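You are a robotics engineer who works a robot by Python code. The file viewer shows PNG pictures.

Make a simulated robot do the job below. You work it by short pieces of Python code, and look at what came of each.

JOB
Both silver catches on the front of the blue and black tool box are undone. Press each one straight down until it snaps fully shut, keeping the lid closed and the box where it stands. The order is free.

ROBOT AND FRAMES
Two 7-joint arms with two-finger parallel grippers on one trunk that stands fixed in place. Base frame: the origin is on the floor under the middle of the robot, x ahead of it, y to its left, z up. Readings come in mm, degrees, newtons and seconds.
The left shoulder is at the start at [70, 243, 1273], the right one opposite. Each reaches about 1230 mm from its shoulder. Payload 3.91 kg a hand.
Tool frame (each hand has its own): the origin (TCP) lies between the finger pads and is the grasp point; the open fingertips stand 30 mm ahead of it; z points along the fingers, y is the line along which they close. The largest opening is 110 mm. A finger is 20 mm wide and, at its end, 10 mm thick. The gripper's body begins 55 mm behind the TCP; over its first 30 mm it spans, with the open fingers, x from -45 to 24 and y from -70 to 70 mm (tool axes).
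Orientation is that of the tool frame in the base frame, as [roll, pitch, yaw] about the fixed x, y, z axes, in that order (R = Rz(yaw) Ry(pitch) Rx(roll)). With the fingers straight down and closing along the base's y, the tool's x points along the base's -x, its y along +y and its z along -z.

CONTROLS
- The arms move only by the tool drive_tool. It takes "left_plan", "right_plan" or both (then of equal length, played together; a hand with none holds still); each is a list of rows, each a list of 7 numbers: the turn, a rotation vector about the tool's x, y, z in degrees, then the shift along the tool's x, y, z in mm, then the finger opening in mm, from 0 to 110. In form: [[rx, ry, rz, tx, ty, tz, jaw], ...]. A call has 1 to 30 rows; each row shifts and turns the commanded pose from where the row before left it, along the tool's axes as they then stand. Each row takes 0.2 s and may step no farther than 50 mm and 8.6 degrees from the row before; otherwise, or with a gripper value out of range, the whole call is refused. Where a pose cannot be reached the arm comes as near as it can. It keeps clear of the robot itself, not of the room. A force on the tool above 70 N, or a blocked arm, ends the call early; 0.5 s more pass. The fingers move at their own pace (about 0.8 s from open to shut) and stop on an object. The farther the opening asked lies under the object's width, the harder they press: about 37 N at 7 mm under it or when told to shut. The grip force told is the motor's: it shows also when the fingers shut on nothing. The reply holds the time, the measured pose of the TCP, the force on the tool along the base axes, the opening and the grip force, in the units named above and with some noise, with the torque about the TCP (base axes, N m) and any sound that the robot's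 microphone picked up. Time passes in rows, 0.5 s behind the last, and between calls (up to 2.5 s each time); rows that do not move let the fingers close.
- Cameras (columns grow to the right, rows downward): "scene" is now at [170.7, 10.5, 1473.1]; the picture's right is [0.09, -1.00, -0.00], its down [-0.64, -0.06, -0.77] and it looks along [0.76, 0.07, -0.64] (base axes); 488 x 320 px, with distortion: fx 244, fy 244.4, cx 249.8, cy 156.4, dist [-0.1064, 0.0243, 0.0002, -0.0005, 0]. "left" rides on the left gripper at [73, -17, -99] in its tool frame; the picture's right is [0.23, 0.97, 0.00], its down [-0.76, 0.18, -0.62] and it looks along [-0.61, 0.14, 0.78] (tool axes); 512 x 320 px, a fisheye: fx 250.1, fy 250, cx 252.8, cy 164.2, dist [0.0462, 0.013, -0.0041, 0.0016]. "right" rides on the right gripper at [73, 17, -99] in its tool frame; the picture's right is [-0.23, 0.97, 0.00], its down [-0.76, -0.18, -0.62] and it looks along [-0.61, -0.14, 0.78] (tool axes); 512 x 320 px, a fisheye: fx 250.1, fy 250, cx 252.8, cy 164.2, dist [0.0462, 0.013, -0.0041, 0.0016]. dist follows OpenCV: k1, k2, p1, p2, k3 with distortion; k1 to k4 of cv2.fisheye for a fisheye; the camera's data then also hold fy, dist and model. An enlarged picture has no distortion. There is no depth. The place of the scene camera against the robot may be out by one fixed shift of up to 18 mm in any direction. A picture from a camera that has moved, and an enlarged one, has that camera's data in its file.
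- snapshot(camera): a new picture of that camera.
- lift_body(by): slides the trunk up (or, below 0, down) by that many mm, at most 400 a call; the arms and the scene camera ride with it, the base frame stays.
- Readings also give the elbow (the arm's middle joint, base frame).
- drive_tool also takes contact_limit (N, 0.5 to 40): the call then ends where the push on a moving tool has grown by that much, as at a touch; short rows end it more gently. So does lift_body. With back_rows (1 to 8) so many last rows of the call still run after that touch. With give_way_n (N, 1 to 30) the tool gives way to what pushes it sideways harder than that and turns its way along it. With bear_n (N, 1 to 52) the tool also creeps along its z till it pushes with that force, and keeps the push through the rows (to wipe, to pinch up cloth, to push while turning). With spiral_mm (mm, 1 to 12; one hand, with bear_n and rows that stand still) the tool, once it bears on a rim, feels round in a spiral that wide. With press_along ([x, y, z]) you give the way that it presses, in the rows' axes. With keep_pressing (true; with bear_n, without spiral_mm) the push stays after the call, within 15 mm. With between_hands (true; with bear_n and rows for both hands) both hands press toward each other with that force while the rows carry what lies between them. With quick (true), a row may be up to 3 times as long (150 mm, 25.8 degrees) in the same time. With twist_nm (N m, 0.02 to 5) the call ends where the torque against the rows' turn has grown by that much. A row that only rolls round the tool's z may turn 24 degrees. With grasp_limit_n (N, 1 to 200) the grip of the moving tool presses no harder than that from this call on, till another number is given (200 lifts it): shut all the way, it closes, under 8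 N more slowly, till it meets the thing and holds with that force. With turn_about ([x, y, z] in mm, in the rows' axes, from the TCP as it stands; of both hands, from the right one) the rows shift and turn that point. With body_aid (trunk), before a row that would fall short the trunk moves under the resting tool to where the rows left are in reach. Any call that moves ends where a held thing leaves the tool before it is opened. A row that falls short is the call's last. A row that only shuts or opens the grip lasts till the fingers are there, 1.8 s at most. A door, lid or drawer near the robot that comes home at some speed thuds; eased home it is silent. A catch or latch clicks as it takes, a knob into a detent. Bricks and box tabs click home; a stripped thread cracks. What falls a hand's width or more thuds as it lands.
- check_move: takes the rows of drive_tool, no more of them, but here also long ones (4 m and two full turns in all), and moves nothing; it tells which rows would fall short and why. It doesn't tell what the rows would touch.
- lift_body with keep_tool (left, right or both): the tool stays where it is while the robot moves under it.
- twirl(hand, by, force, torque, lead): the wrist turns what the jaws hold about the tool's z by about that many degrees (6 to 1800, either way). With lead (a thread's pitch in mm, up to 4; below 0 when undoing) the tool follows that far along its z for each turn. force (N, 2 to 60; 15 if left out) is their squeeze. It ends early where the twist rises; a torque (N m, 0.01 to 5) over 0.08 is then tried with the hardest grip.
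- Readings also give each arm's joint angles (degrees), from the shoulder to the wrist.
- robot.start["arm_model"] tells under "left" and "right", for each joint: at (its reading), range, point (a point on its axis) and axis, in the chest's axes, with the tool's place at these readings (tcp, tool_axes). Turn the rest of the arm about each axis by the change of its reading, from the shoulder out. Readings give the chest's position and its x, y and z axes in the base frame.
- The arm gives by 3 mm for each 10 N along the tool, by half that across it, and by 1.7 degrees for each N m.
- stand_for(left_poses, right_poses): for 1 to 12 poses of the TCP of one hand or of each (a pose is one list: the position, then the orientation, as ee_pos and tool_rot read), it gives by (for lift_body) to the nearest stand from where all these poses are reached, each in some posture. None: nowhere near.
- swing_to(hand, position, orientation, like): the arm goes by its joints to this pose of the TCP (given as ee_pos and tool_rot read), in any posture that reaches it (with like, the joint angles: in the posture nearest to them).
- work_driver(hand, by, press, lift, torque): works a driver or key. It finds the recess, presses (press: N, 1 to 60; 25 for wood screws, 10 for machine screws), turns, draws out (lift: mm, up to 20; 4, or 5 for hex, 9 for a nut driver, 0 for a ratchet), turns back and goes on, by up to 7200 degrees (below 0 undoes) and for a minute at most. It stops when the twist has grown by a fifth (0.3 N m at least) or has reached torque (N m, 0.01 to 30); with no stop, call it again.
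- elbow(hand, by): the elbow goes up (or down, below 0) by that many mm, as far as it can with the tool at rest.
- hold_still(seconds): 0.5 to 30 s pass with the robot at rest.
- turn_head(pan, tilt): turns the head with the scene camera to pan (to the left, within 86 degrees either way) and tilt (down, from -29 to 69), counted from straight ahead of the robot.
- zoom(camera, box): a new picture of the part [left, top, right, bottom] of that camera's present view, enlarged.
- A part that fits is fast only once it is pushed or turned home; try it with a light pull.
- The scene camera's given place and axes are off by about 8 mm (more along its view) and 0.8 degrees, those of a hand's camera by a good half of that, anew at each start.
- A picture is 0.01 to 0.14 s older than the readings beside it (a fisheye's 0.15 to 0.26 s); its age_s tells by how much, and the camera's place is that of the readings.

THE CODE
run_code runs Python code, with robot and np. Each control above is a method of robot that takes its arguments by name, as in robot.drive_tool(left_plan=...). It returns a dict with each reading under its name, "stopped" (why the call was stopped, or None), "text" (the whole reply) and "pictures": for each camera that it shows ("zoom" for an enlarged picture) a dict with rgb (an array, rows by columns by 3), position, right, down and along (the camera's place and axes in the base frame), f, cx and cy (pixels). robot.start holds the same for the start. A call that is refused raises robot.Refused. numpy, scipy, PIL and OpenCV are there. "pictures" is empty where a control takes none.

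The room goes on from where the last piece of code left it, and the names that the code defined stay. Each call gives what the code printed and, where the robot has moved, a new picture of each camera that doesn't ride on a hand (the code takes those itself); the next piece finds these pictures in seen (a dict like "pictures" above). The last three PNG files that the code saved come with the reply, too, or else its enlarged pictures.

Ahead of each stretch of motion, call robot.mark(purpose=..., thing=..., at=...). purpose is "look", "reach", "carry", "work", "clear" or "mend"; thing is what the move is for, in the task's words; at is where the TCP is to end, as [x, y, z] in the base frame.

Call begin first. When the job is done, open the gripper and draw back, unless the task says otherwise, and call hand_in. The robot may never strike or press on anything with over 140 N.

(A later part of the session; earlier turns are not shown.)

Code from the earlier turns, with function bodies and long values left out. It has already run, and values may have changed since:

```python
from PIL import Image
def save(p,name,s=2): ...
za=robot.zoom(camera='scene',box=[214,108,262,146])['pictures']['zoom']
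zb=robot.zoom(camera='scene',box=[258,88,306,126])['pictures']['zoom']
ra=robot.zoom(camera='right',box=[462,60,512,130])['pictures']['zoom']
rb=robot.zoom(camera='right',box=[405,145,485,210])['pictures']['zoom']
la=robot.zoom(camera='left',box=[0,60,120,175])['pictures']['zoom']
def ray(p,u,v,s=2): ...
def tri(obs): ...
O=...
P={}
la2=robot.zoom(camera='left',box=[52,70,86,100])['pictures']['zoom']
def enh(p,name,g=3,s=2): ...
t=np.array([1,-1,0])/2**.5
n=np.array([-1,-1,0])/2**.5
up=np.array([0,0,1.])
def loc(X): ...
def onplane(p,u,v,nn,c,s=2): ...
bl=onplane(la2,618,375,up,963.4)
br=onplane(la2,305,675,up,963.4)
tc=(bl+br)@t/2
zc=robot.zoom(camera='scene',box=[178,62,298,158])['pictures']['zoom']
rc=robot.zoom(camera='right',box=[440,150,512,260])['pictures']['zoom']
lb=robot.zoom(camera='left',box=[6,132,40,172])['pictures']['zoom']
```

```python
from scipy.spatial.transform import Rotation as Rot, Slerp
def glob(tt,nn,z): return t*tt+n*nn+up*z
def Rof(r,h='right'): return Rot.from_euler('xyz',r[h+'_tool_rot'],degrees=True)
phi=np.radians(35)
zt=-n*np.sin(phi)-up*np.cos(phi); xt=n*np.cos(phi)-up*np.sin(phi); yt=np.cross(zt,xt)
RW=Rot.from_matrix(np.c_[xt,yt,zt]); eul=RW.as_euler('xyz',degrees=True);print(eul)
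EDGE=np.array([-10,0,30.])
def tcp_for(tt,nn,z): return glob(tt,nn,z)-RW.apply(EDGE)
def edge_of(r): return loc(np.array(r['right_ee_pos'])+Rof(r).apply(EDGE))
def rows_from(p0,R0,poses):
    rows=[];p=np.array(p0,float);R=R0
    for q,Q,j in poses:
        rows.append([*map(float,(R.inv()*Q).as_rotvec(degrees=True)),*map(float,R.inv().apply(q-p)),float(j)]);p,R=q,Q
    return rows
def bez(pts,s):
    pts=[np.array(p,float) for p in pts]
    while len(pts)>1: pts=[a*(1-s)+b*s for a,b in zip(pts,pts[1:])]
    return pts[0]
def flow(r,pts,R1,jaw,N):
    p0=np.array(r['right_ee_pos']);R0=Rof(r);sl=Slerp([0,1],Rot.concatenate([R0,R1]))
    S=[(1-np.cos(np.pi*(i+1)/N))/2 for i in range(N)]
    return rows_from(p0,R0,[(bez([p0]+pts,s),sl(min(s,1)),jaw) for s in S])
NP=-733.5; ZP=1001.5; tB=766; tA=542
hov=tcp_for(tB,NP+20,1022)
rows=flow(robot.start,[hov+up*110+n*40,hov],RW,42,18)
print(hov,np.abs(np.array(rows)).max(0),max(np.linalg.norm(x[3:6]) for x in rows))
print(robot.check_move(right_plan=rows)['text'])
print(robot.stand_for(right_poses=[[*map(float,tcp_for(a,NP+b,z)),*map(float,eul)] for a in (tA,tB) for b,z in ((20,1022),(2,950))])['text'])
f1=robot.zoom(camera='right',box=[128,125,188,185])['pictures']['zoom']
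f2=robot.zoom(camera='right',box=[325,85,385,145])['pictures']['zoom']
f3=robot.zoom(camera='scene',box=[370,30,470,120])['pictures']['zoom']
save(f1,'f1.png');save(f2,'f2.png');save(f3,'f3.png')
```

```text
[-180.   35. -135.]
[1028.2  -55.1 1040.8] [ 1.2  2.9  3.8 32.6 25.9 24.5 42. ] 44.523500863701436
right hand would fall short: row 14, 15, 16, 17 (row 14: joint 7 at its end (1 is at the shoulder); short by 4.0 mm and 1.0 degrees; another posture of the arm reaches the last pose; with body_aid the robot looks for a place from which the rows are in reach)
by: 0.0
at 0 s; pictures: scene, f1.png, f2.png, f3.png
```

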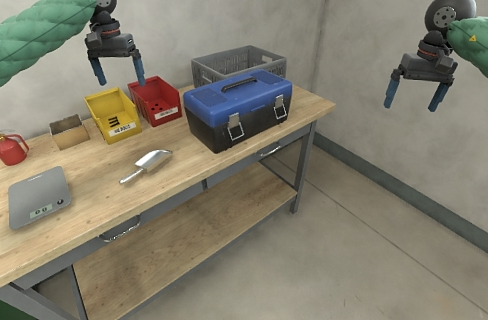

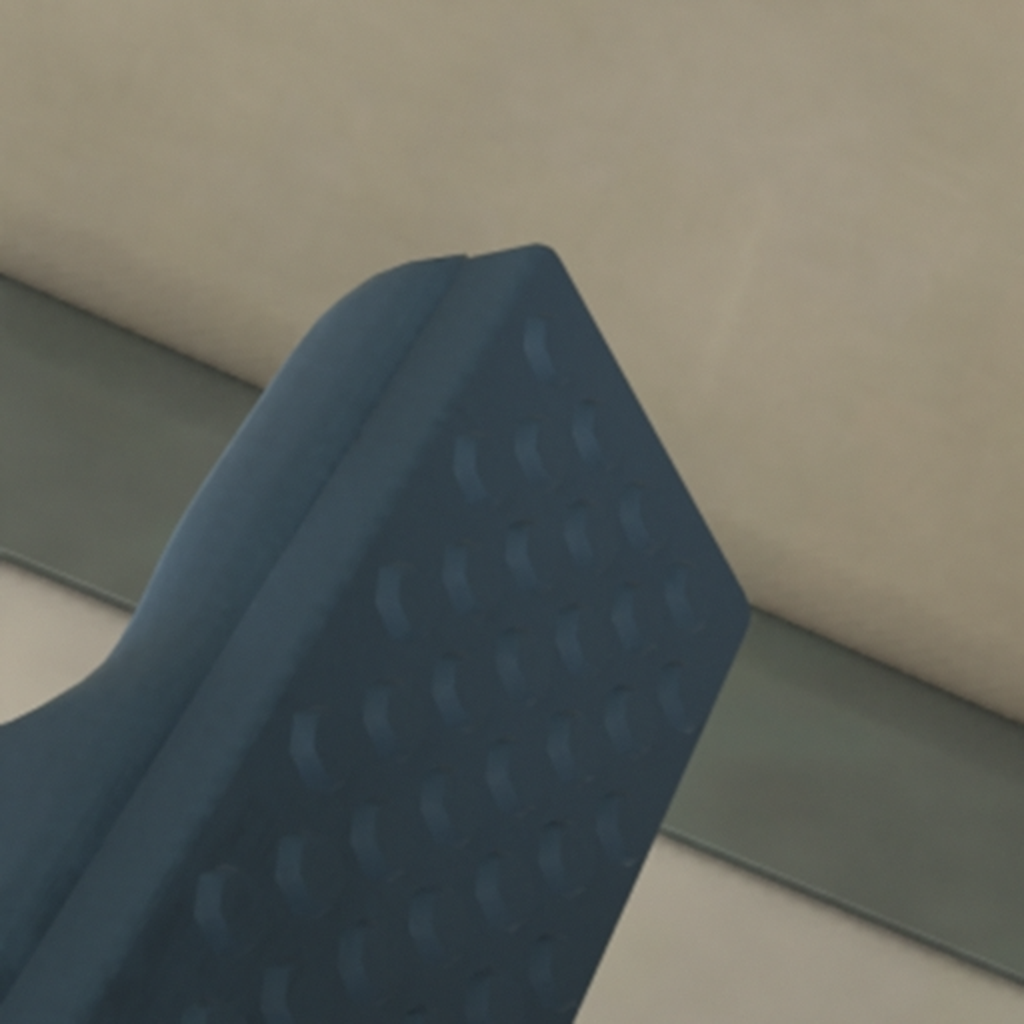

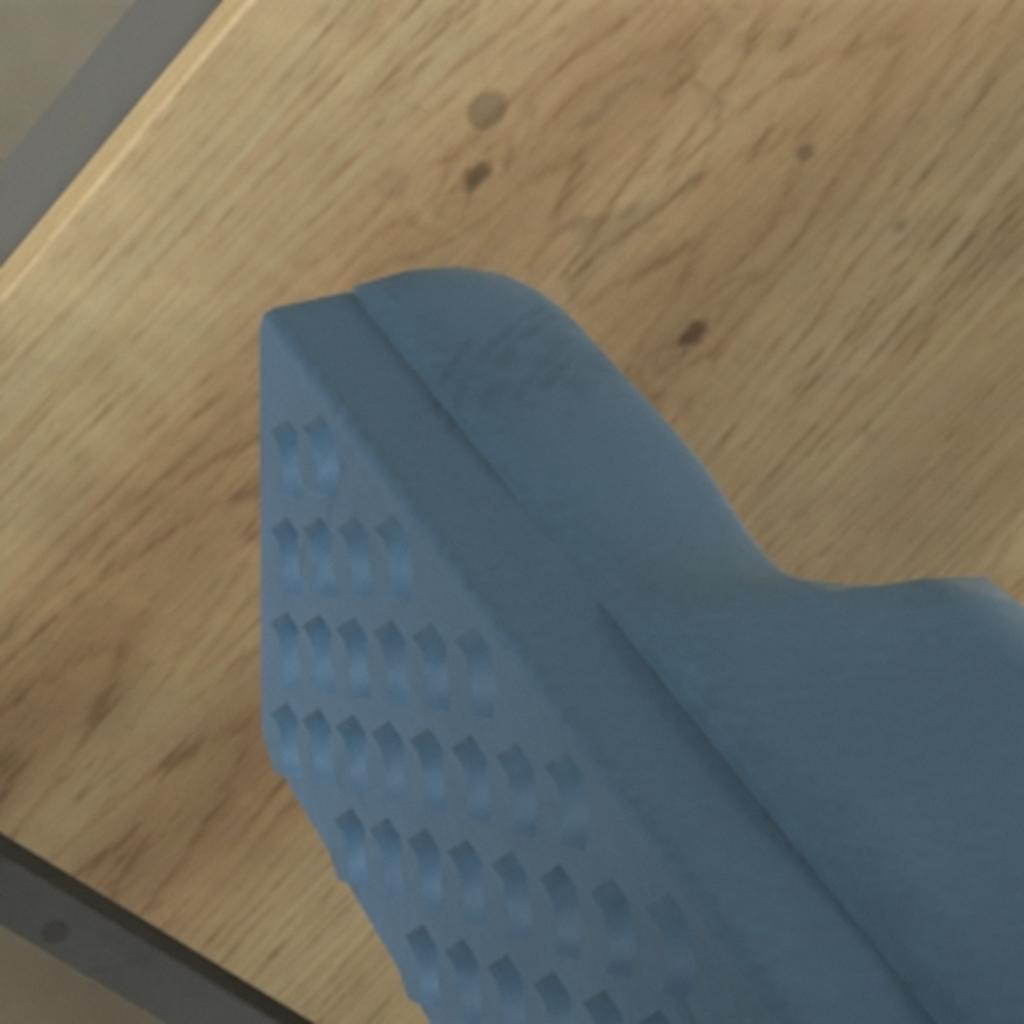

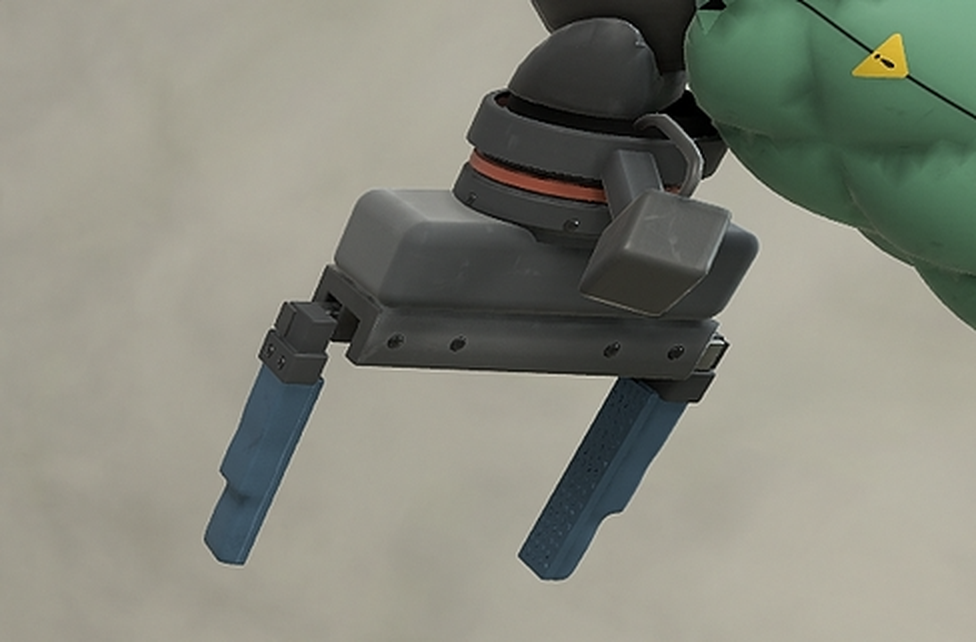

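```python
from scipy.optimize import least_squares
S0=robot.start;CH=np.array(S0['chest position']);CA=np.array(S0['chest axes'])
def fk(q,h='right'):
    m=S0['arm_model'][h];R=np.eye(3);p=np.zeros(3);el=None
    for i in range(7):
        a=np.array(m['axis'][i]);c=np.array(m['point'][i])
        if i==3: el=R@c+p
        Ri=Rot.from_rotvec(a/np.linalg.norm(a)*np.radians(q[i]-m['at'][i])).as_matrix()
        p=R@(c-Ri@c)+p;R=R@Ri
    return CH+CA.T@(R@np.array(m['tcp'])+p),CA.T@R@np.array(m['tool_axes']).T,CH+CA.T@el
q0=np.array(S0['right_joint angles']);print(fk(q0))
def ik(p,R,qs,j3=None,h='right'):
    def f(q):
        a,b,e=fk(q,h)
        return np.r_[a-p,5*(Rot.from_matrix(b)*R.inv()).as_rotvec(degrees=True),0.01*(q-qs),0 if j3 is None else q[2]-j3]
    s=least_squares(f,qs);return s.x,fk(s.x,h)[2],np.abs(s.fun[:6]).max()
for name,p in (('Bh',hov),('Bl',tcp_for(tB,NP+2,950)),('Ah',tcp_for(tA,NP+20,1022)),('Al',tcp_for(tA,NP+2,950))):
    for j3 in (-90,-75,-60,-45,-30,-15): print(name,j3,*ik(p,RW,q0,j3)[:2])
R0=Rof(S0);p0=np.array(S0['right_ee_pos'])
for p,u,v,y in ((f1,550,240,-55),(f1,755,612,-55),(f2,261,312,55),(f2,263,755,55),(f3,243,567,55),(f3,517,556,-55),(f3,541,581,-55)):
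    yy=R0.apply([0,1,0]);print(R0.inv().apply(onplane(p,u,v,yy,p0@yy+y)-p0))
```

```text
(array([ 736.5, -348.6, 1222.9]), array([[-1.,  0.,  0.],
       [ 0.,  1., -0.],
       [-0., -0., -1.]]), array([ 401.4, -669.6, 1223.1]))
Bh -90 [  85.1   26.7  -90.    70.9  -92.9   51.5 -181. ] [ 568.5 -453.1 1229.5]
Bh -75 [  76.7   25.7  -75.    70.9 -103.    59.6 -182.3] [ 562.1 -445.6 1166.3]
Bh -60 [  68.8   22.7  -60.    70.9 -113.    67.6 -185.3] [ 553.8 -422.3 1104.6]
Bh -45 [  61.7   17.6  -45.    70.9 -123.6   75.6 -189.8] [ 543.7 -381.7 1047.2]
Bh -30 [  56.    10.4  -30.    70.9 -135.5   83.2 -196.1] [ 532.1 -322.3  999.5]
Bh -15 [  52.2    1.4  -15.    70.9 -149.1   89.6 -204.5] [ 520.  -246.4  969.3]
Bl -90 [  80.6   23.7  -90.    65.8  -94.4   48.1 -183.4] [ 573.9 -426.4 1189.1]
Bl -75 [  72.8   22.7  -75.    65.8 -104.9   55.8 -185. ] [ 563.  -419.1 1129.7]
Bl -60 [  65.3   19.9  -60.    65.8 -115.2   63.4 -188.3] [ 550.4 -396.7 1072.4]
Bl -45 [  58.7   15.   -45.    65.8 -125.9   70.8 -193. ] [ 536.4 -358.  1020.2]
Bl -30 [  53.4    8.3  -30.    65.8 -137.7   77.6 -199.3] [ 521.7 -302.7  978. ]
Bl -15 [  50.    -0.   -15.    65.8 -150.7   83.3 -207.3] [ 507.9 -233.4  952.3]
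Ah -90 [  84.    23.6  -90.    92.3 -111.8   56.3 -151. ] [ 578.3 -425.4 1219. ]
Ah -75 [  72.9   22.2  -75.    92.3 -119.    66.3 -156.4] [ 564.9 -414.6 1130.9]
Ah -60 [  62.3   18.1  -60.    92.3 -127.3   76.  -163.1] [ 543.1 -380.4 1045.1]
Ah -45 [  52.4   10.8  -45.    92.3 -137.4   85.6 -171.9] [ 511.7 -318.2  966.5]
Ah -30 [  44.1   -0.   -30.    92.3 -150.6   94.3 -183.8] [ 470.3 -224.   906.8]
Ah -15 [  38.4  -13.9  -15.    92.3 -167.   100.2 -198.9] [ 423.1 -103.7  885. ]
Al -90 [  78.6   21.2  -90.    87.9 -116.    53.5 -152.3] [ 577.9 -404.4 1170.3]
Al -75 [  68.    19.9  -75.    87.9 -123.2   63.  -158.6] [ 556.8 -393.7 1086.2]
Al -60 [  57.7   15.9  -60.    87.9 -131.4   72.  -166. ] [ 527.7 -360.1 1005.8]
Al -45 [  48.3    8.8  -45.    87.9 -141.3   80.7 -175.3] [ 490.3 -300.1  934.2]
Al -30 [  40.5   -1.4  -30.    87.9 -153.6   88.2 -187.1] [ 445.7 -211.2  882.5]
Al -15 [  35.1  -14.3  -15.    87.9 -168.5   93.1 -201.3] [399.7 -99.7 866.3]
[ 13.1 -55.   21.5]
[ -5.3 -55.   21.3]
[ 5.6 55.  36.7]
[-15.8  55.   36.3]
[12.7 55.  33.9]
[ -5.  -55.   33.3]
[ 14.1 -55.   33.8]
at 0 s; pictures: none, as the robot has not moved
```

```python
def Rlean(deg,flip=False):
    a=np.radians(deg);z=-n*np.sin(a)-up*np.cos(a);x=n*np.cos(a)-up*np.sin(a)
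    if flip:x=-x
    return Rot.from_matrix(np.c_[x,np.cross(z,x),z])
qL=np.array(S0['left_joint angles'])
for deg in (20,25,30,35,45,60):
    R=Rlean(deg)
    for nm,tt in (('A',tA),('B',tB)):
        p=glob(tt,NP+2,955)-R.apply(EDGE)
        print(deg,nm,'R',ik(p,R,q0,-80)[0],'R up200',ik(p-up*200,R,q0,-80)[0][6:],'R dn200',ik(p+up*200,R,q0,-80)[0][6:],'L',*ik(p,R,qL,-80,'left')[:2])
```

```text
20 A R [  74.9   15.8  -80.    80.8 -111.7   74.2 -161. ] R up200 [-166.3] R dn200 [-159.8] L [ 74.7  29.5 -80.   88.7  57.1 -96.2 101.3] [ 543.5  476.8 1149.8]
20 B R [  78.3   17.4  -80.    57.2 -100.6   69.5 -186.5] R up200 [-194.5] R dn200 [-185.1] L [ 79.1   1.8 -80.   44.5  55.6 -87.9  87.5] [ 603.8  222.3 1176.8]
25 A R [  74.    17.6  -80.    83.5 -114.3   69.5 -159.6] R up200 [-164.8] R dn200 [-158.3] L [ 73.9  29.1 -80.   90.   51.5 -97.8 102.3] [ 543.3  473.2 1142.3]
25 B R [  77.5   19.6  -80.    60.5 -100.7   64.3 -185.5] R up200 [-193.8] R dn200 [-183.9] L [ 78.4   1.9 -80.   46.7  50.  -88.5  89.5] [ 602.5  223.6 1169.4]
30 A R [  73.    19.2  -80.    85.9 -117.2   64.8 -158. ] R up200 [-163.2] R dn200 [-156.7] L [ 72.9  28.6 -80.   91.2  45.9 -99.5 103. ] [ 542.9  469.1 1133.8]
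30 B R [  76.6   21.6  -80.    63.5 -101.    58.9 -184.8] R up200 [-193.6] R dn200 [-182.8] L [ 77.5   1.9 -80.   48.5  44.3 -89.3  91.2] [ 600.9  223.6 1161.3]
35 A R [  71.9   20.7  -80.    88.  -120.4   60.1 -156.3] R up200 [-161.5] R dn200 [-155.] L [  71.8   28.1  -80.    92.1   40.1 -101.3  103.4] [ 542.2  464.6 1124.4]
35 B R [  75.6   23.4  -80.    66.  -101.3   53.5 -184.2] R up200 [-193.8] R dn200 [-181.9] L [ 76.5   1.8 -80.   50.   38.6 -90.1  92.7] [ 598.9  222.4 1152.7]
45 A R [  69.4   23.3  -80.    91.4 -128.1   50.5 -152.2] R up200 [-157.1] R dn200 [-150.9] L [  69.4   27.   -80.    93.4   28.2 -104.7  103.2] [ 539.5  454.9 1103. ]
45 B R [  73.5   26.3  -80.    69.8 -102.2   42.3 -183.6] R up200 [-196.5] R dn200 [-180.3] L [ 74.5   1.3 -80.   51.9  27.1 -91.7  94.8] [ 594.1  217.3 1133.8]
60 A R [  65.2   26.   -80.    94.2 -144.    36.4 -142.4] R up200 [-144.] R dn200 [-142.2] L [  65.2   25.3  -80.    93.8    9.4 -108.7  100.8] [ 531.5  439.8 1066.9]
60 B R [  70.    29.2  -80.    72.9 -102.5   25.  -184.8] R up200 [-214.6] R dn200 [-178.4] L [ 71.1  -0.  -80.   52.4   9.4 -93.7  96.6] [ 584.2  205.  1103.1]
at 0 s; pictures: none, as the robot has not moved
```

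```python
H='left'
def Rof(r,h='left'): return Rot.from_euler('xyz',r[h+'_tool_rot'],degrees=True)
def edge_of(r): return loc(np.array(r['left_ee_pos'])+Rof(r).apply(EDGE))
def flow(r,pts,R1,jaw,N):
    p0=np.array(r['left_ee_pos']);R0=Rof(r);sl=Slerp([0,1],Rot.concatenate([R0,R1]))
    S=[(1-np.cos(np.pi*(i+1)/N))/2 for i in range(N)]
    return rows_from(p0,R0,[(bez([p0]+pts,s),sl(min(s,1)),jaw) for s in S])
W=[(tA,30,1130),(tA,15,1022),(tA,2,950),(tA,30,1010),(tB,30,1022),(tB,2,950),(tB-40,90,1080)]
print(robot.check_move(left_plan=rows_from(S0['left_ee_pos'],Rof(S0),[(tcp_for(a,NP+b,z),RW,42) for a,b,z in W]))['text'])
g1=robot.zoom(camera='left',box=[112,95,172,155])['pictures']['zoom']
g2=robot.zoom(camera='left',box=[312,135,372,195])['pictures']['zoom']
g3=robot.zoom(camera='scene',box=[85,45,155,95])['pictures']['zoom']
save(g1,'g1.png');save(g2,'g2.png');save(g3,'g3.png')
```

```text
every row is in reach
at 0 s; pictures: scene, g1.png, g2.png, g3.png
```

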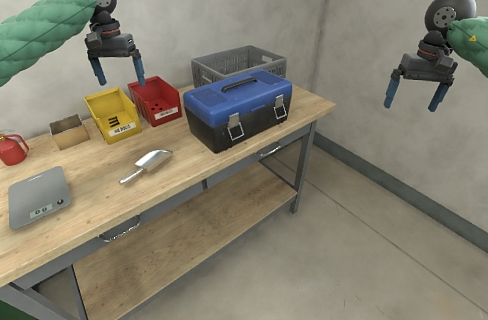

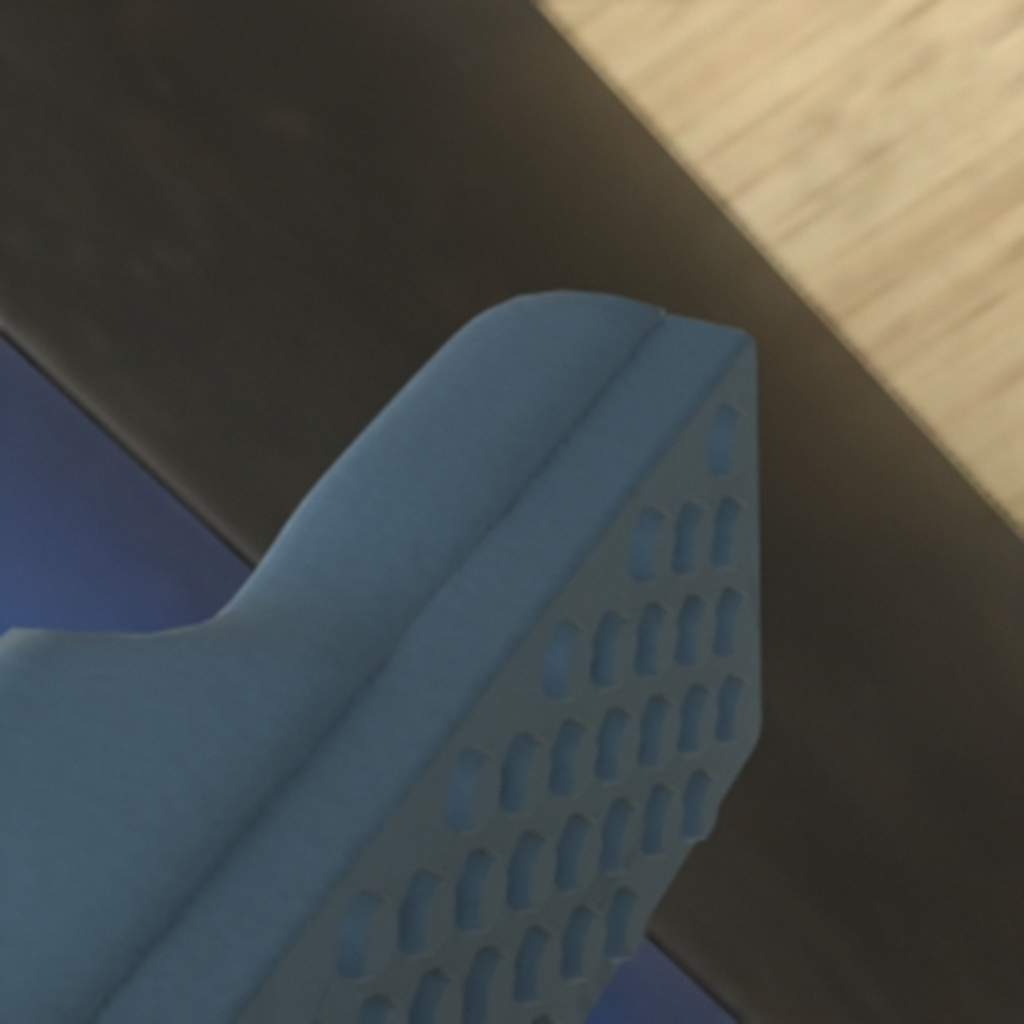

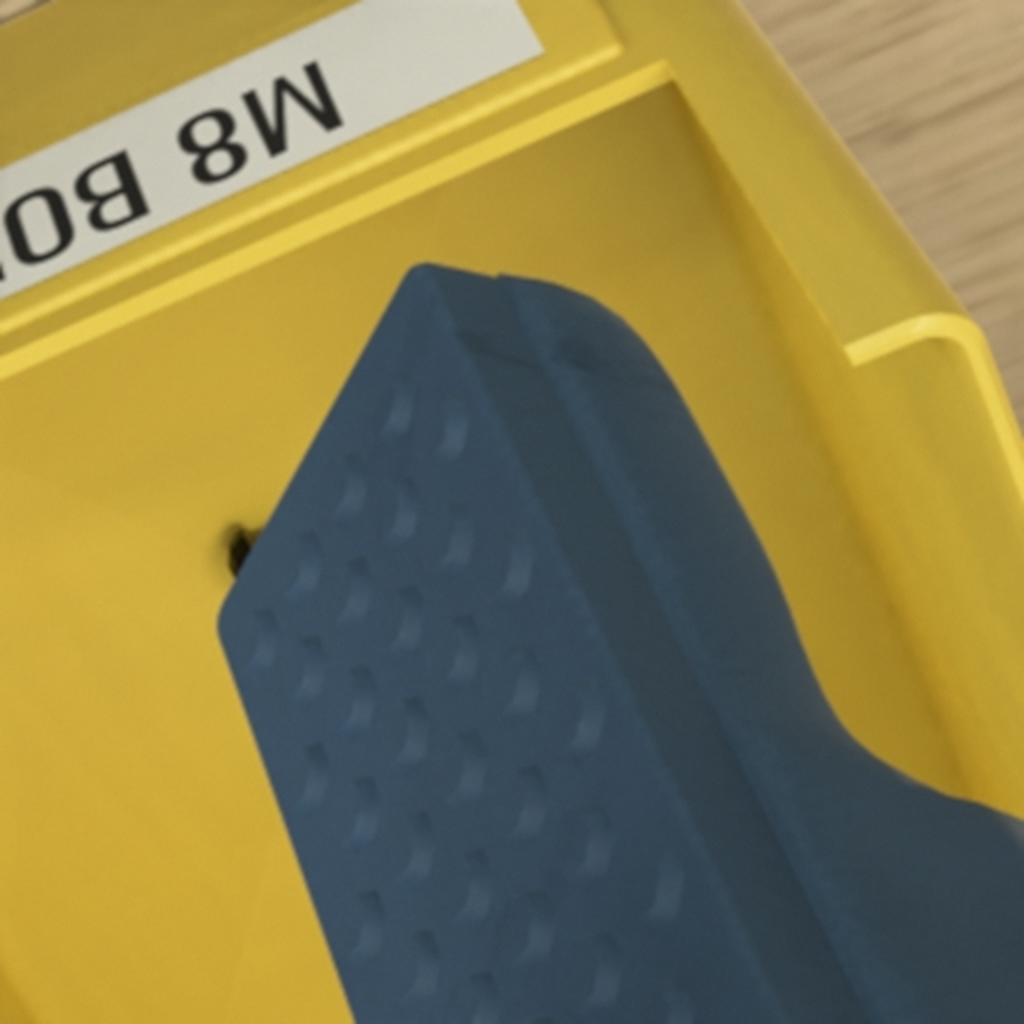

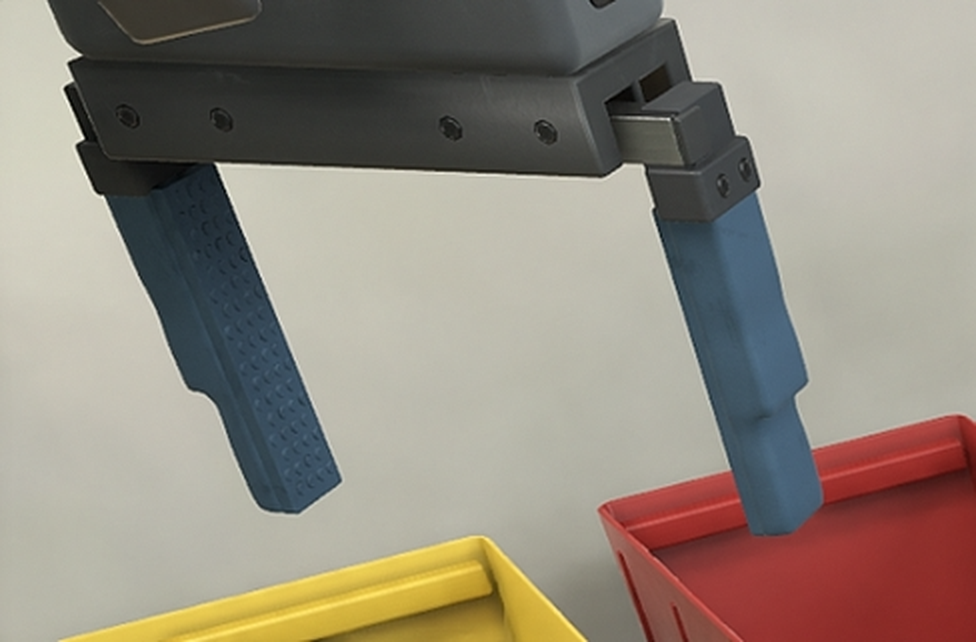

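```python
cam={}
def tag(c,*ps):
    for p in ps: p['cam']=c
tag(0,za,zb,zc,f3,g3);tag(1,la,la2,lb,g1,g2);tag(2,ra,rb,rc,f1,f2)
def proj(p,X,c,s=2):
    M=np.array([p['right'],p['down'],p['along']]);k=c[p['cam']]
    x=Rot.from_rotvec(k[3:],degrees=True).apply(M@(X-p['position'])-k[:3])
    return (np.array([p['cx'],p['cy']])+p['f']*x[:2]/x[2]+.5)*s-.5,x[2]
def tip(r,h,x,y): return np.array(r[h+'_ee_pos'])+Rof(r,h).apply([x,y,30])
K=[(f1,550,240,tip(S0,'right',10,-55)),(f1,755,612,tip(S0,'right',-10,-55)),(f2,261,312,tip(S0,'right',10,55)),(f2,263,755,tip(S0,'right',-10,55)),
(f3,243,567,tip(S0,'right',10,55)),(f3,517,556,tip(S0,'right',-10,-55)),(f3,541,581,tip(S0,'right',10,-55)),
(g1,756,332,tip(S0,'left',10,-55)),(g1,762,740,tip(S0,'left',-10,-55)),(g2,415,260,tip(S0,'left',10,55)),(g2,214,622,tip(S0,'left',-10,55)),
(g3,298,515,tip(S0,'left',10,55)),(g3,342,482,tip(S0,'left',-10,55)),(g3,751,535,tip(S0,'left',10,-55))]
O['lidscuff']=[(zc,713*2/3,379*2/3),(la,479,772)]
O['spot']=[(za,613,598),(ra,136,666)]
O['handle']=[(zc,925*2/3,207*2/3),(rc,520,578)]
def ba():
    ks=list(O);x0=np.r_[np.zeros(18),np.concatenate([tri(O[k])[0] for k in ks])]
    def f(x):
        c=x[:18].reshape(3,6);res=[(c/np.array([[8,8,10,.6,.6,.6]]+[[3,3,3,.35,.35,.35]]*2)).ravel()]
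        def e(p,u,v,X):
            uv,d=proj(p,X,c);return (uv-[u,v])/2/p['f']*d/0.6
        res+=[e(*k) for k in K]
        for i,k in enumerate(ks): res+=[e(*o,x[18+3*i:21+3*i]) for o in O[k]]
        return np.concatenate(res)
    s=least_squares(f,x0);c=s.x[:18].reshape(3,6);print(c,'rms',np.std(s.fun[18:])*.6)
    Q={k:s.x[18+3*i:21+3*i] for i,k in enumerate(ks)}
    for k in ks: print(k,loc(Q[k]))
    return c,Q
C,Q=ba()
```

```text
[[-3.1 -3.5  2.2  0.1 -0.3  0.4]
 [ 5.3 -7.8 -0.4 -0.1  0.1  0.7]
 [ 3.2 -1.3  3.1 -0.3  0.   0. ]] rms 0.2763408360134715
A_bl [ 513.9 -707.1  960.5]
A_br [ 567.1 -707.   960.6]
A_pr [ 565.7 -730.3 1001.7]
A_lpr [ 562.3 -728.6  994.5]
A_tl [ 521.  -728.8 1044.3]
A_tr [ 559.2 -728.7 1044.2]
B_bl [ 738.  -707.4  961.4]
B_br [ 791.7 -707.5  961.3]
B_pl [ 738.3 -729.6 1003. ]
B_lpl [ 742.2 -727.6  996.1]
B_tl [ 744.7 -729.  1044.9]
B_tr [ 783.7 -729.1 1044.8]
lidscuff [ 575.8 -762.6 1079.5]
spot [ 589.2 -726.1  898.3]
handle [ 734.5 -830.  1079.3]
at 0 s; pictures: none, as the robot has not moved
```

```python
NP=-730.5;ZP=1002;tA=540.5;tB=765;JAW=43
hov=tcp_for(tA,NP+14,1006)
pts=[tcp_for(tA-130,NP+10,1170),tcp_for(tA,NP+40,1110),hov]
p0=np.array(S0['left_ee_pos']);sl=Slerp([0,1],Rot.concatenate([Rof(S0),RW]))
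body=np.array([[x,y,30] for x in(-10,10) for y in(-32,32)]+[[x,y,z] for x in(-45,24) for y in(-75,75) for z in(-55,-100)])
cl=[]
for s in np.linspace(0,1,21):
    X=np.array([loc(v) for v in bez([p0]+pts,s)+sl(s).apply(body)])
    cl.append(np.linalg.norm(np.maximum(0,np.c_[460-X[:,0],X[:,1]+728,X[:,2]-1082]),axis=1).min())
print(np.array(cl))
rows=flow(S0,pts,RW,JAW,17)
print(max(np.linalg.norm(x[3:6]) for x in rows))
ck=robot.check_move(left_plan=rows)['text'];print(ck)
if min(cl)>10 and 'every row' in ck:
    robot.mark(purpose='reach',thing='left silver catch of the tool box',at=[float(v) for v in hov])
    r=robot.drive_tool(left_plan=rows);print(r['text']);print(edge_of(r))
    s1=robot.snapshot(camera='left')['pictures']['left'];save(s1,'s1.png')
    s2=robot.zoom(camera='left',box=[170,60,330,200])['pictures']['zoom'];save(s2,'s2.png')
    s3=robot.zoom(camera='right',box=[462,60,512,130])['pictures']['zoom'];save(s3,'s3.png')
```

```text
[217.9 193.4 169.8 147.1 125.5 105.4  87.2  71.4  59.7  52.3  45.8  38.5
  26.6  18.9  15.1  16.6  17.5  17.4  16.3  14.3  11.5]
42.67564873825759
every row is in reach
clock: 4.4
left_ee_pos: [870.2, 108.0, 1026.9]
left_tool_rot: [180.0, 35.3, -134.9]
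left_ft_force: [-0.7, -0.1, 0.1]
left_wrist_torque: [-0.03, -0.02, 0.02]
left_gripper_width: 42.9
left_grasp_force: 0.1
left_joint angles: [79.9, 29.6, -85.4, 97.0, 47.5, -102.9, 108.1]
left_elbow: [550.8, 476.3, 1192.3]
right_ee_pos: [748.1, -349.6, 1216.0]
right_tool_rot: [180.0, -0.1, 179.9]
right_ft_force: [0.2, 0.3, 0.4]
right_wrist_torque: [-0.05, 0.03, -0.02]
right_gripper_width: 110.0
right_grasp_force: 0.1
right_joint angles: [78.3, 55.3, -58.8, 106.0, -91.1, 112.3, -131.4]
right_elbow: [402.6, -669.3, 1223.7]
left joints allow a turn about the tool's z of: [290.0, -80.0]
trunk travel left (down, up): [-718.0, 222.0]
chest position: [14.1, -2.0, 1271.6]
chest axes: [[0.9999, 0.0, -0.0105], [0.0, 1.0, 0.002], [0.0105, -0.002, 0.9999]]
head pan, tilt: [5.3, 39.6]
[ 538.9 -717.2 1008.2]
at 4 s; pictures: scene, s1.png, s2.png, s3.png
```

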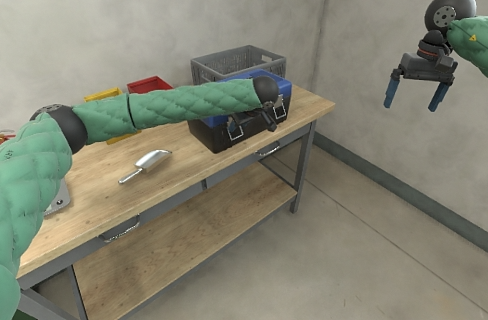

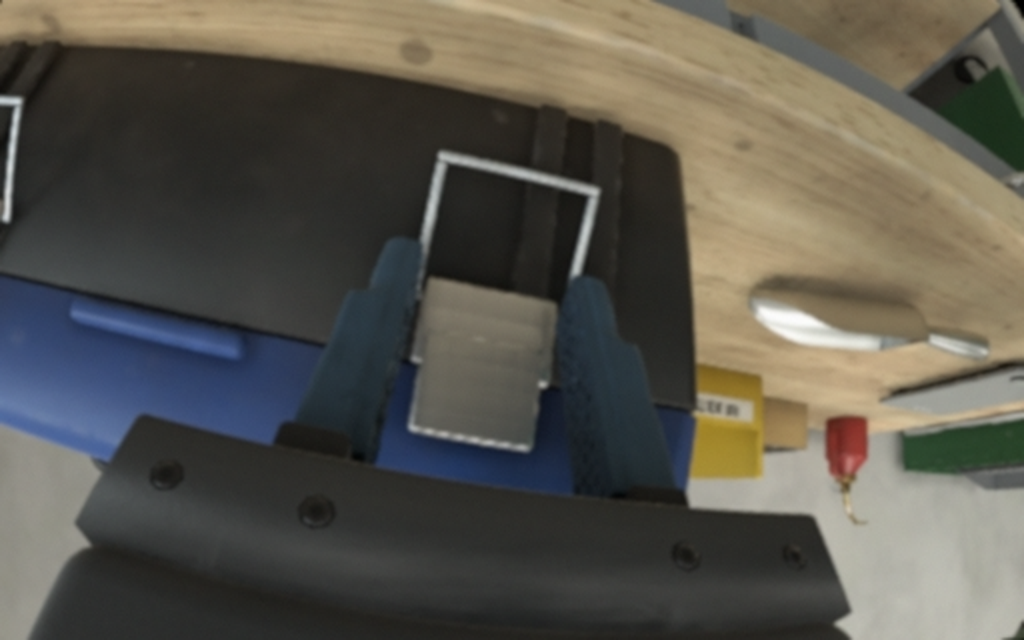

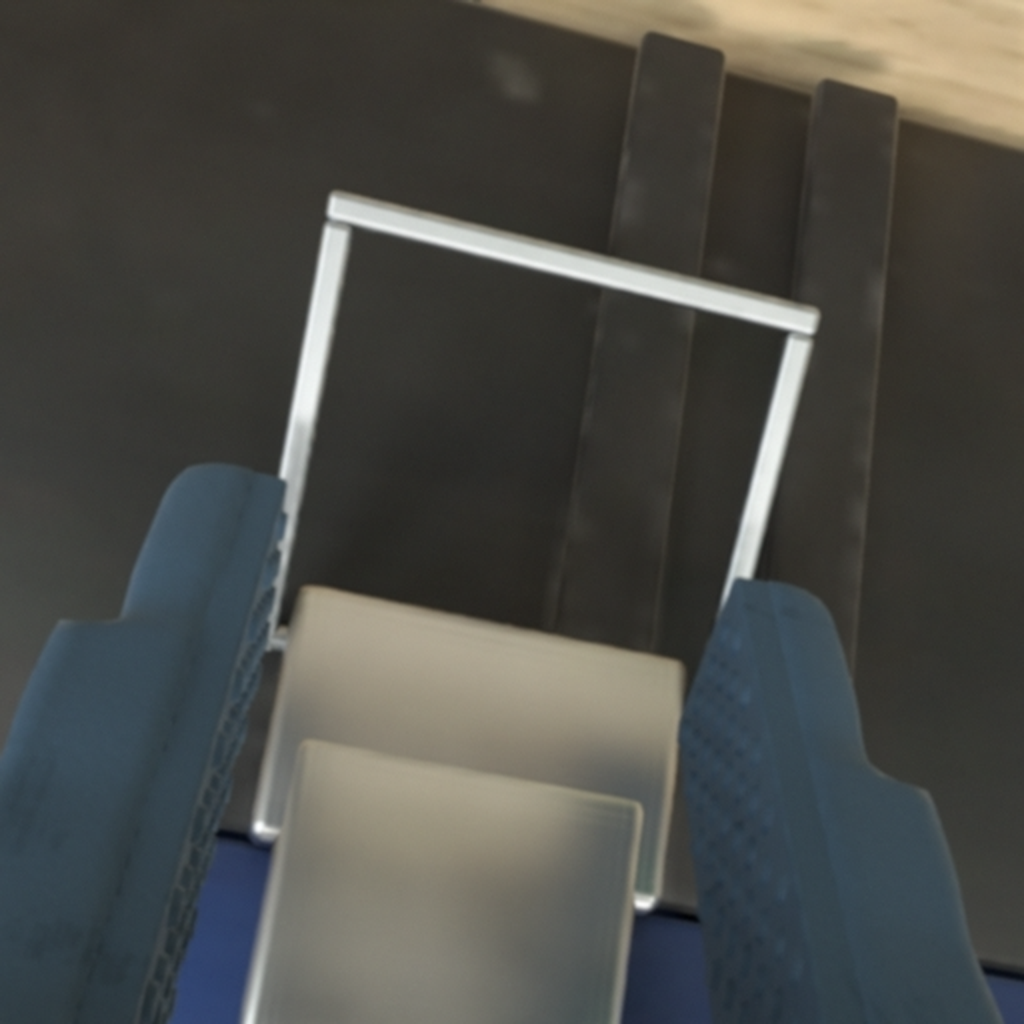

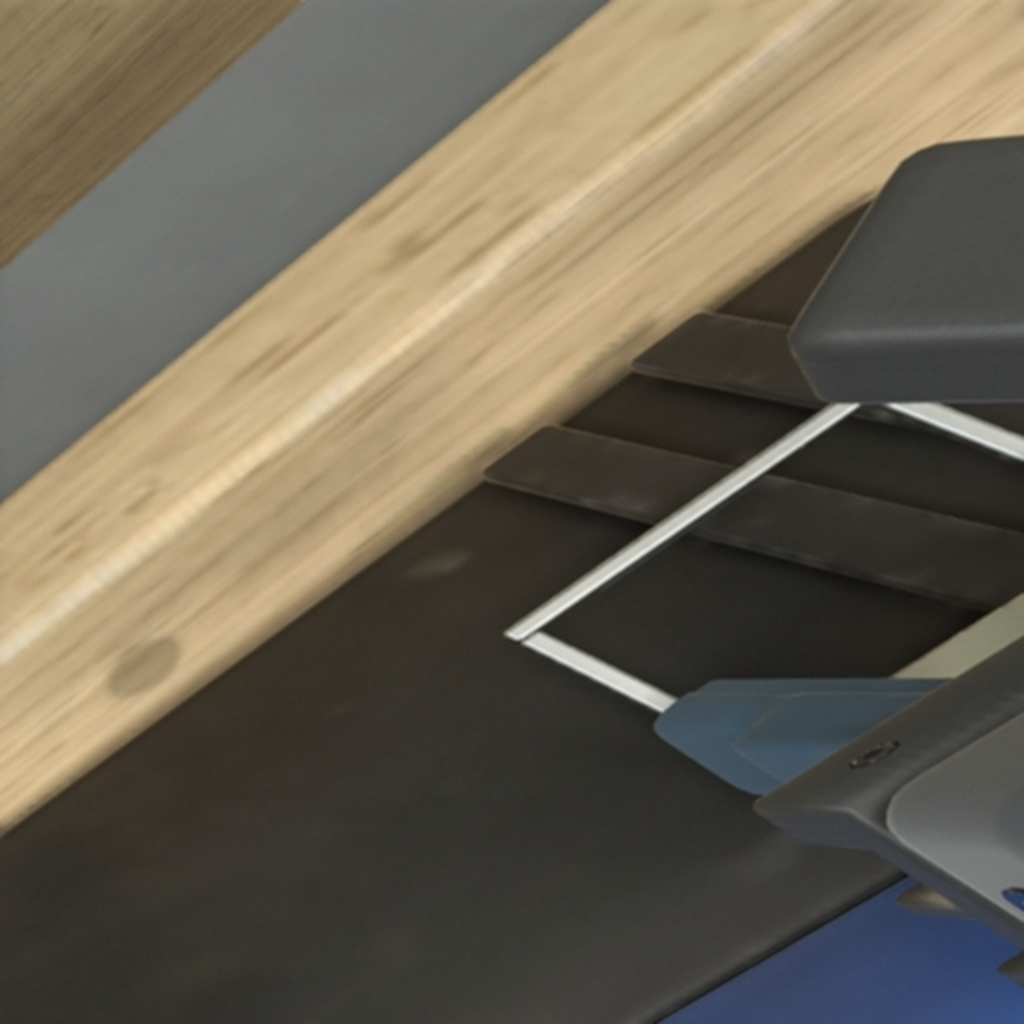

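```python
tag(1,s2);tag(2,s3)
O['A_bl'].append((s2,814,322));O['A_br'].append((s2,333,206));O['A_pr'].append((s2,268,640));O['A_lpr'].append((s2,302,586))
O['scuff']=[(za,438,590),(ra,430,563),(s2,514,77)]
O['rib1']=[(ra,477,474),(s2,646,32)];O['rib2']=[(ra,694,313),(s2,897,98)]
K+=[(s2,286,479,tip(r,'left',10,-21.5)),(s2,736,577,tip(r,'left',10,21.5)),(s2,679,730,tip(r,'left',-10,21.5)),(s3,708,680,tip(r,'left',10,-21.5))]
C,Q=ba()
```

```text
[[-4.9 -4.8  1.8  0.2 -0.4  0.3]
 [ 6.9 -5.4 -0.2 -0.7  0.7  0.3]
 [ 1.9 -0.3  2.7 -0.7 -0.5  0.3]] rms 0.5085277014028671
A_bl [ 509.6 -702.6  964.9]
A_br [ 562.3 -702.   964.9]
A_pr [ 560.9 -724.7 1005.3]
A_lpr [ 557.8 -722.8  998.7]
A_tl [ 518.2 -725.1 1046.9]
A_tr [ 555.9 -724.7 1046.9]
B_bl [ 731.7 -701.2  966. ]
B_br [ 783.9 -700.7  966.3]
B_pl [ 732.4 -723.9 1006.9]
B_lpl [ 736.2 -721.9 1000. ]
B_tl [ 738.9 -723.3 1048.3]
B_tr [ 776.9 -722.9 1048.5]
lidscuff [ 572.7 -758.6 1081.7]
spot [ 583.8 -719.7  904.1]
handle [ 728.4 -823.  1082.6]
scuff [ 544.1 -732.5  917.5]
rib1 [ 530.  -721.1  915.4]
rib2 [ 498.6 -713.   922.7]
at 4 s; pictures: none, as the robot has not moved
```

```python
def fitcam(ci,KK):
    def f(k):
        c=np.zeros((3,6));c[ci]=k;res=[k/[4.5,4.5,4.5,.35,.35,.35]]
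        for p,u,v,X in KK:
            uv,d=proj(p,X,c);res.append((uv-[u,v])/2/p['f']*d/0.3)
        return np.concatenate(res)
    s=least_squares(f,np.zeros(6));print(s.x,s.fun[6:]*.3);return s.x
kL=fitcam(1,[k for k in K if k[0]['cam']==1])
def corr(p,k):
    M=np.array([p['right'],p['down'],p['along']]);M2=Rot.from_rotvec(k[3:],degrees=True).as_matrix()@M
    q=dict(p);q['position']=p['position']+M.T@k[:3];q['right'],q['down'],q['along']=M2;return q
zac=corr(za,C[0]);s2c=corr(s2,kL)
print('scene widths',[ (onplane(zac,*b,n,nn)-onplane(zac,*a,n,nn))@t for a,b,nn in (((391,530),(582,441),-706),((338,354),(508,283),-727),((338,143),(493,83),-727))])
for nn in (-709,-706,-703,-700):
    a=loc(onplane(s2c,337,228,n,nn));b=loc(onplane(s2c,799,339,n,nn));print('wires',nn,a,b,a[0]-b[0])
for nn in (-730,-727,-724,-721):
    a=loc(onplane(s2c,301,586,n,nn));b=loc(onplane(s2c,686,661,n,nn));c=loc(onplane(s2c,302,739,n,nn));d=loc(onplane(s2c,643,802,n,nn));print('plate',nn,a,b,a[0]-b[0],c[0]-d[0])
s4=robot.zoom(camera='scene',box=[214,108,262,146])['pictures']['zoom'];save(s4,'s4.png')
```

```text
[ 4.6 -7.7  0.7 -0.1 -0.1  0.4] [-0.  -0.7  0.  -0.1  0.7 -1.   0.2 -0.4  0.7  1.1 -0.6  0.4 -0.9  0.7]
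scene widths [np.float64(51.39962621745876), np.float64(44.85945408390319), np.float64(39.34270572046224)]
wires -709 [ 561.8 -709.   962.3] [ 510.2 -709.   962.5] 51.68580308433451
wires -706 [ 561.7 -706.   964.3] [ 511.1 -706.   964.6] 50.557865640018235
wires -703 [ 561.5 -703.   966.4] [ 512.1 -703.   966.6] 49.42992819570202
wires -700 [ 561.4 -700.   968.4] [ 513.1 -700.   968.6] 48.3019907513858
plate -730 [ 558.9 -730.   994.7] [ 513.3 -730.   994.5] 45.52456883963441 39.06254547702031
plate -727 [ 558.8 -727.   995.9] [ 514.1 -727.   995.6] 44.66274122519667 38.32305071099802
plate -724 [ 558.7 -724.   997. ] [ 514.9 -724.   996.8] 43.800913610758585 37.583555944975615
plate -721 [ 558.6 -721.   998.2] [ 515.7 -721.   997.9] 42.93908599632073 36.8440611789531
at 4 s; pictures: s4.png
```

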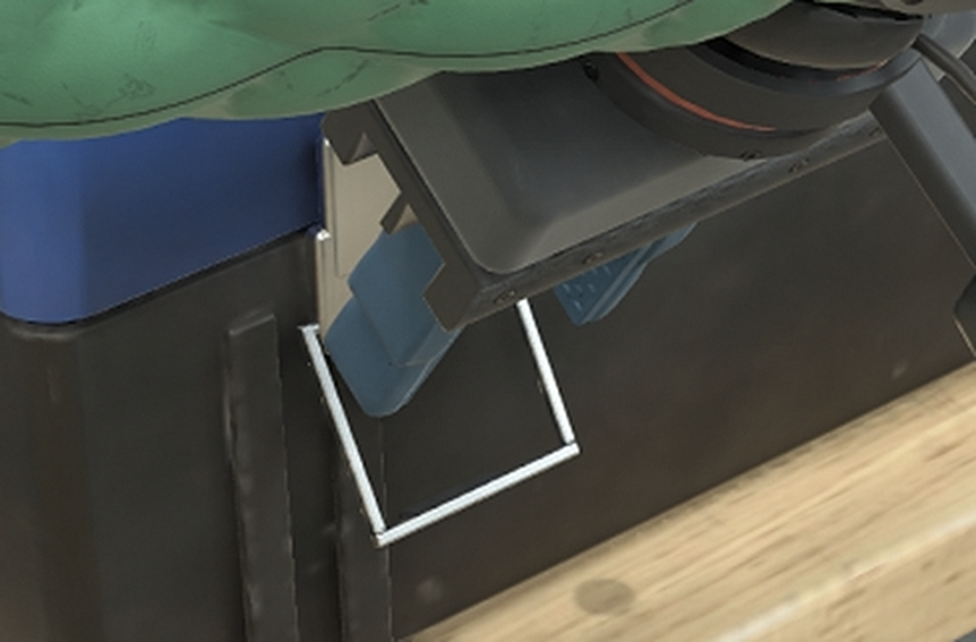

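```python
def line(r,wps,N,jaw=None):
    p0=np.array(r['left_ee_pos']);R0=Rof(r);poses=[];a=p0
    for w,k in zip(wps,N):
        b=tcp_for(*w);poses+=[(a+(b-a)*(i+1)/k,R0,jaw or JAW) for i in range(k)];a=b
    return rows_from(p0,R0,poses)
def brief(r):
    print('stopped:',r['stopped'],'| edge',edge_of(r),'F(t,n,z)',loc(np.array(r['left_ft_force'])),r['left_tool_rot'],r['left_gripper_width'])
    print([l for l in r['text'].split('\n') if not l.startswith(('left_','right_','chest','trunk','head','left joints'))])
def look():
    global s2,s4
    s2=robot.zoom(camera='left',box=[170,70,330,220])['pictures']['zoom'];save(s2,'s2.png')
    s4=robot.zoom(camera='scene',box=[214,108,262,146])['pictures']['zoom'];save(s4,'s4.png')
robot.mark(purpose='work',thing='left silver catch of the tool box',at=[float(v) for v in tcp_for(537.5,-727,958)])
r=robot.drive_tool(left_plan=line(r,[(537.5,-720,992),(537.5,-727,958)],[4,9]),contact_limit=15)
brief(r);look()
```

```text
stopped: stopped in row 9 (left hand): the force on the tool changed by as much as was asked; the commanded pose now lies on the row's line, as far along as the tool got | edge [ 537.6 -719.7  984.4] F(t,n,z) [1.2 3.2 0.2] [179.9, 35.1, -135.2] 42.9
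['clock: 6.6', "stopped in row 9 (left hand): the force on the tool changed by as much as was asked; the commanded pose now lies on the row's line, as far along as the tool got"]
at 7 s; pictures: scene, s2.png, s4.png
```

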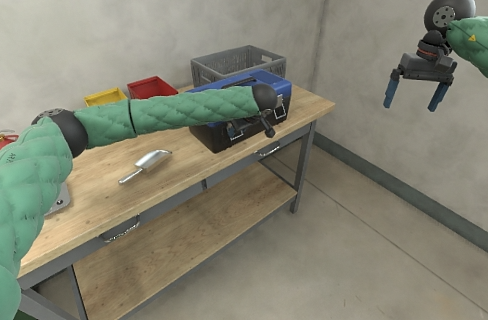

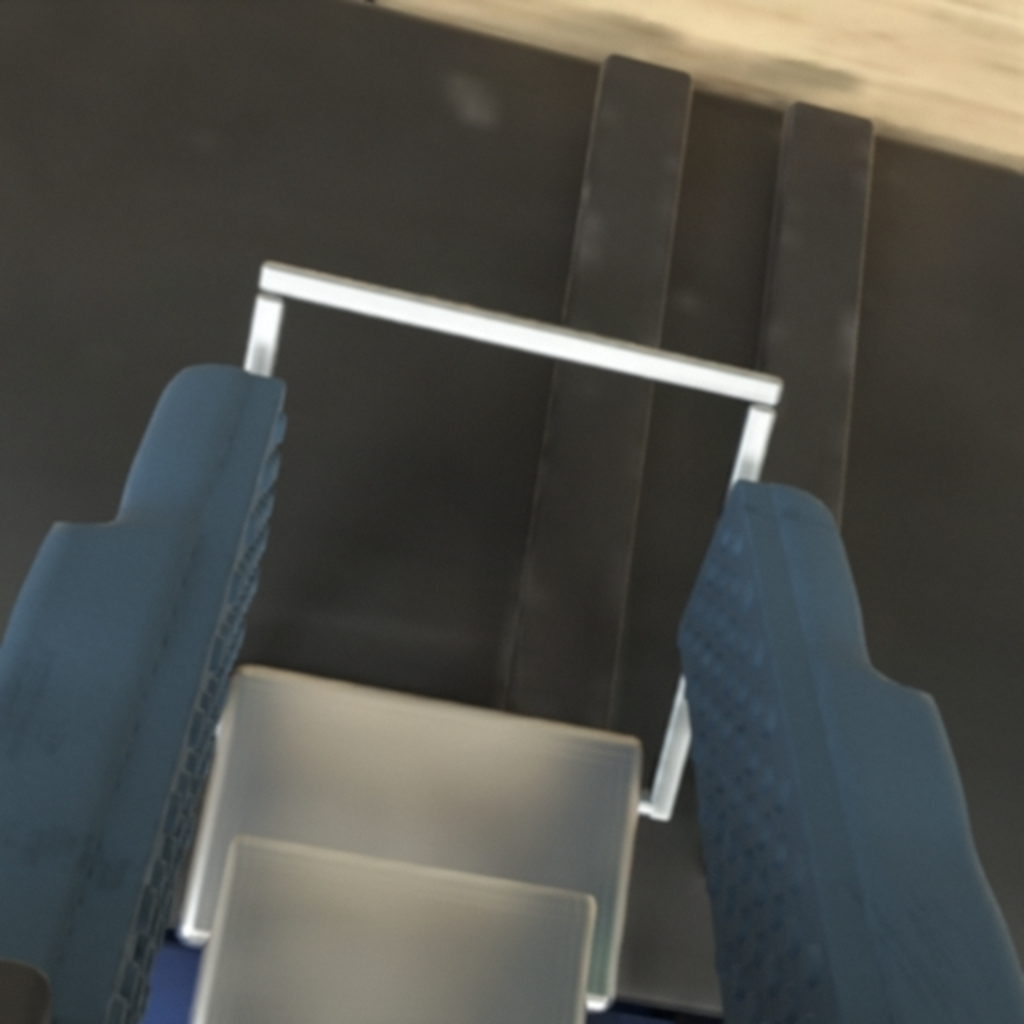

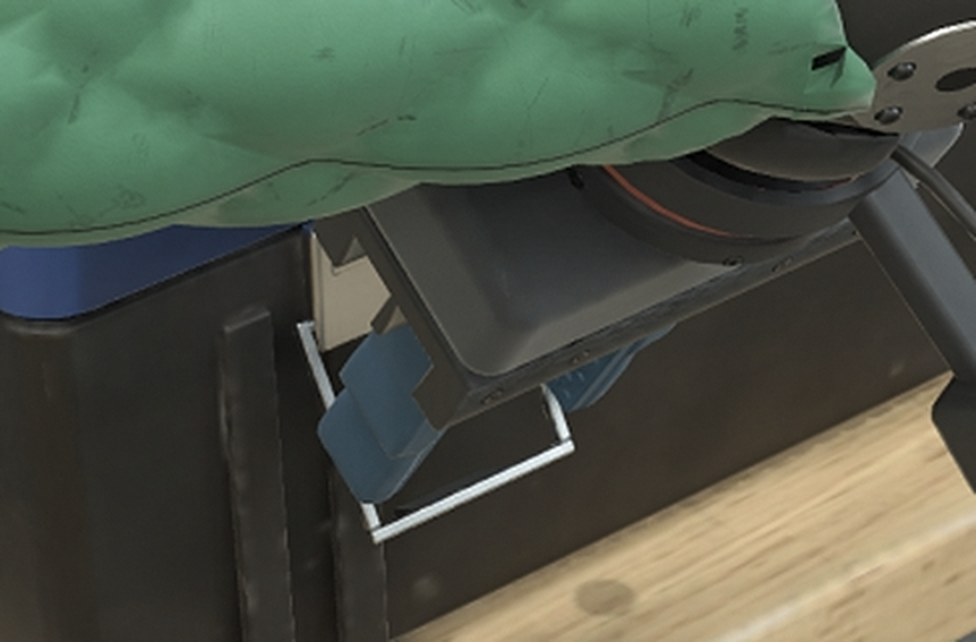

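```python
JAW=0.0
def line(r,wps,N):
    p0=np.array(r['left_ee_pos']);R0=Rof(r);poses=[];a=p0
    for w,k in zip(wps,N):
        b=glob(*w)-R0.apply(EDGE);poses+=[(a+(b-a)*(i+1)/k,R0,JAW) for i in range(k)];a=b
    return rows_from(p0,R0,poses)
robot.mark(purpose='work',thing='left silver catch of the tool box',at=[float(v) for v in tcp_for(537,-721,968)])
r=robot.drive_tool(left_plan=line(r,[(537,-718.5,985),(537,-718.5,984),(537,-719,974),(537,-721,968)],[1,3,3,2]),contact_limit=35)
brief(r);print(r['left_wrist_torque']);look()
```

```text
stopped: None | edge [ 536.8 -720.8  974. ] F(t,n,z) [-0.   1.6  4.9] [179.8, 35.2, -135.1] 0.0
['clock: 8.8']
[0.05, -0.02, 0.0]
at 9 s; pictures: scene, s2.png, s4.png
```

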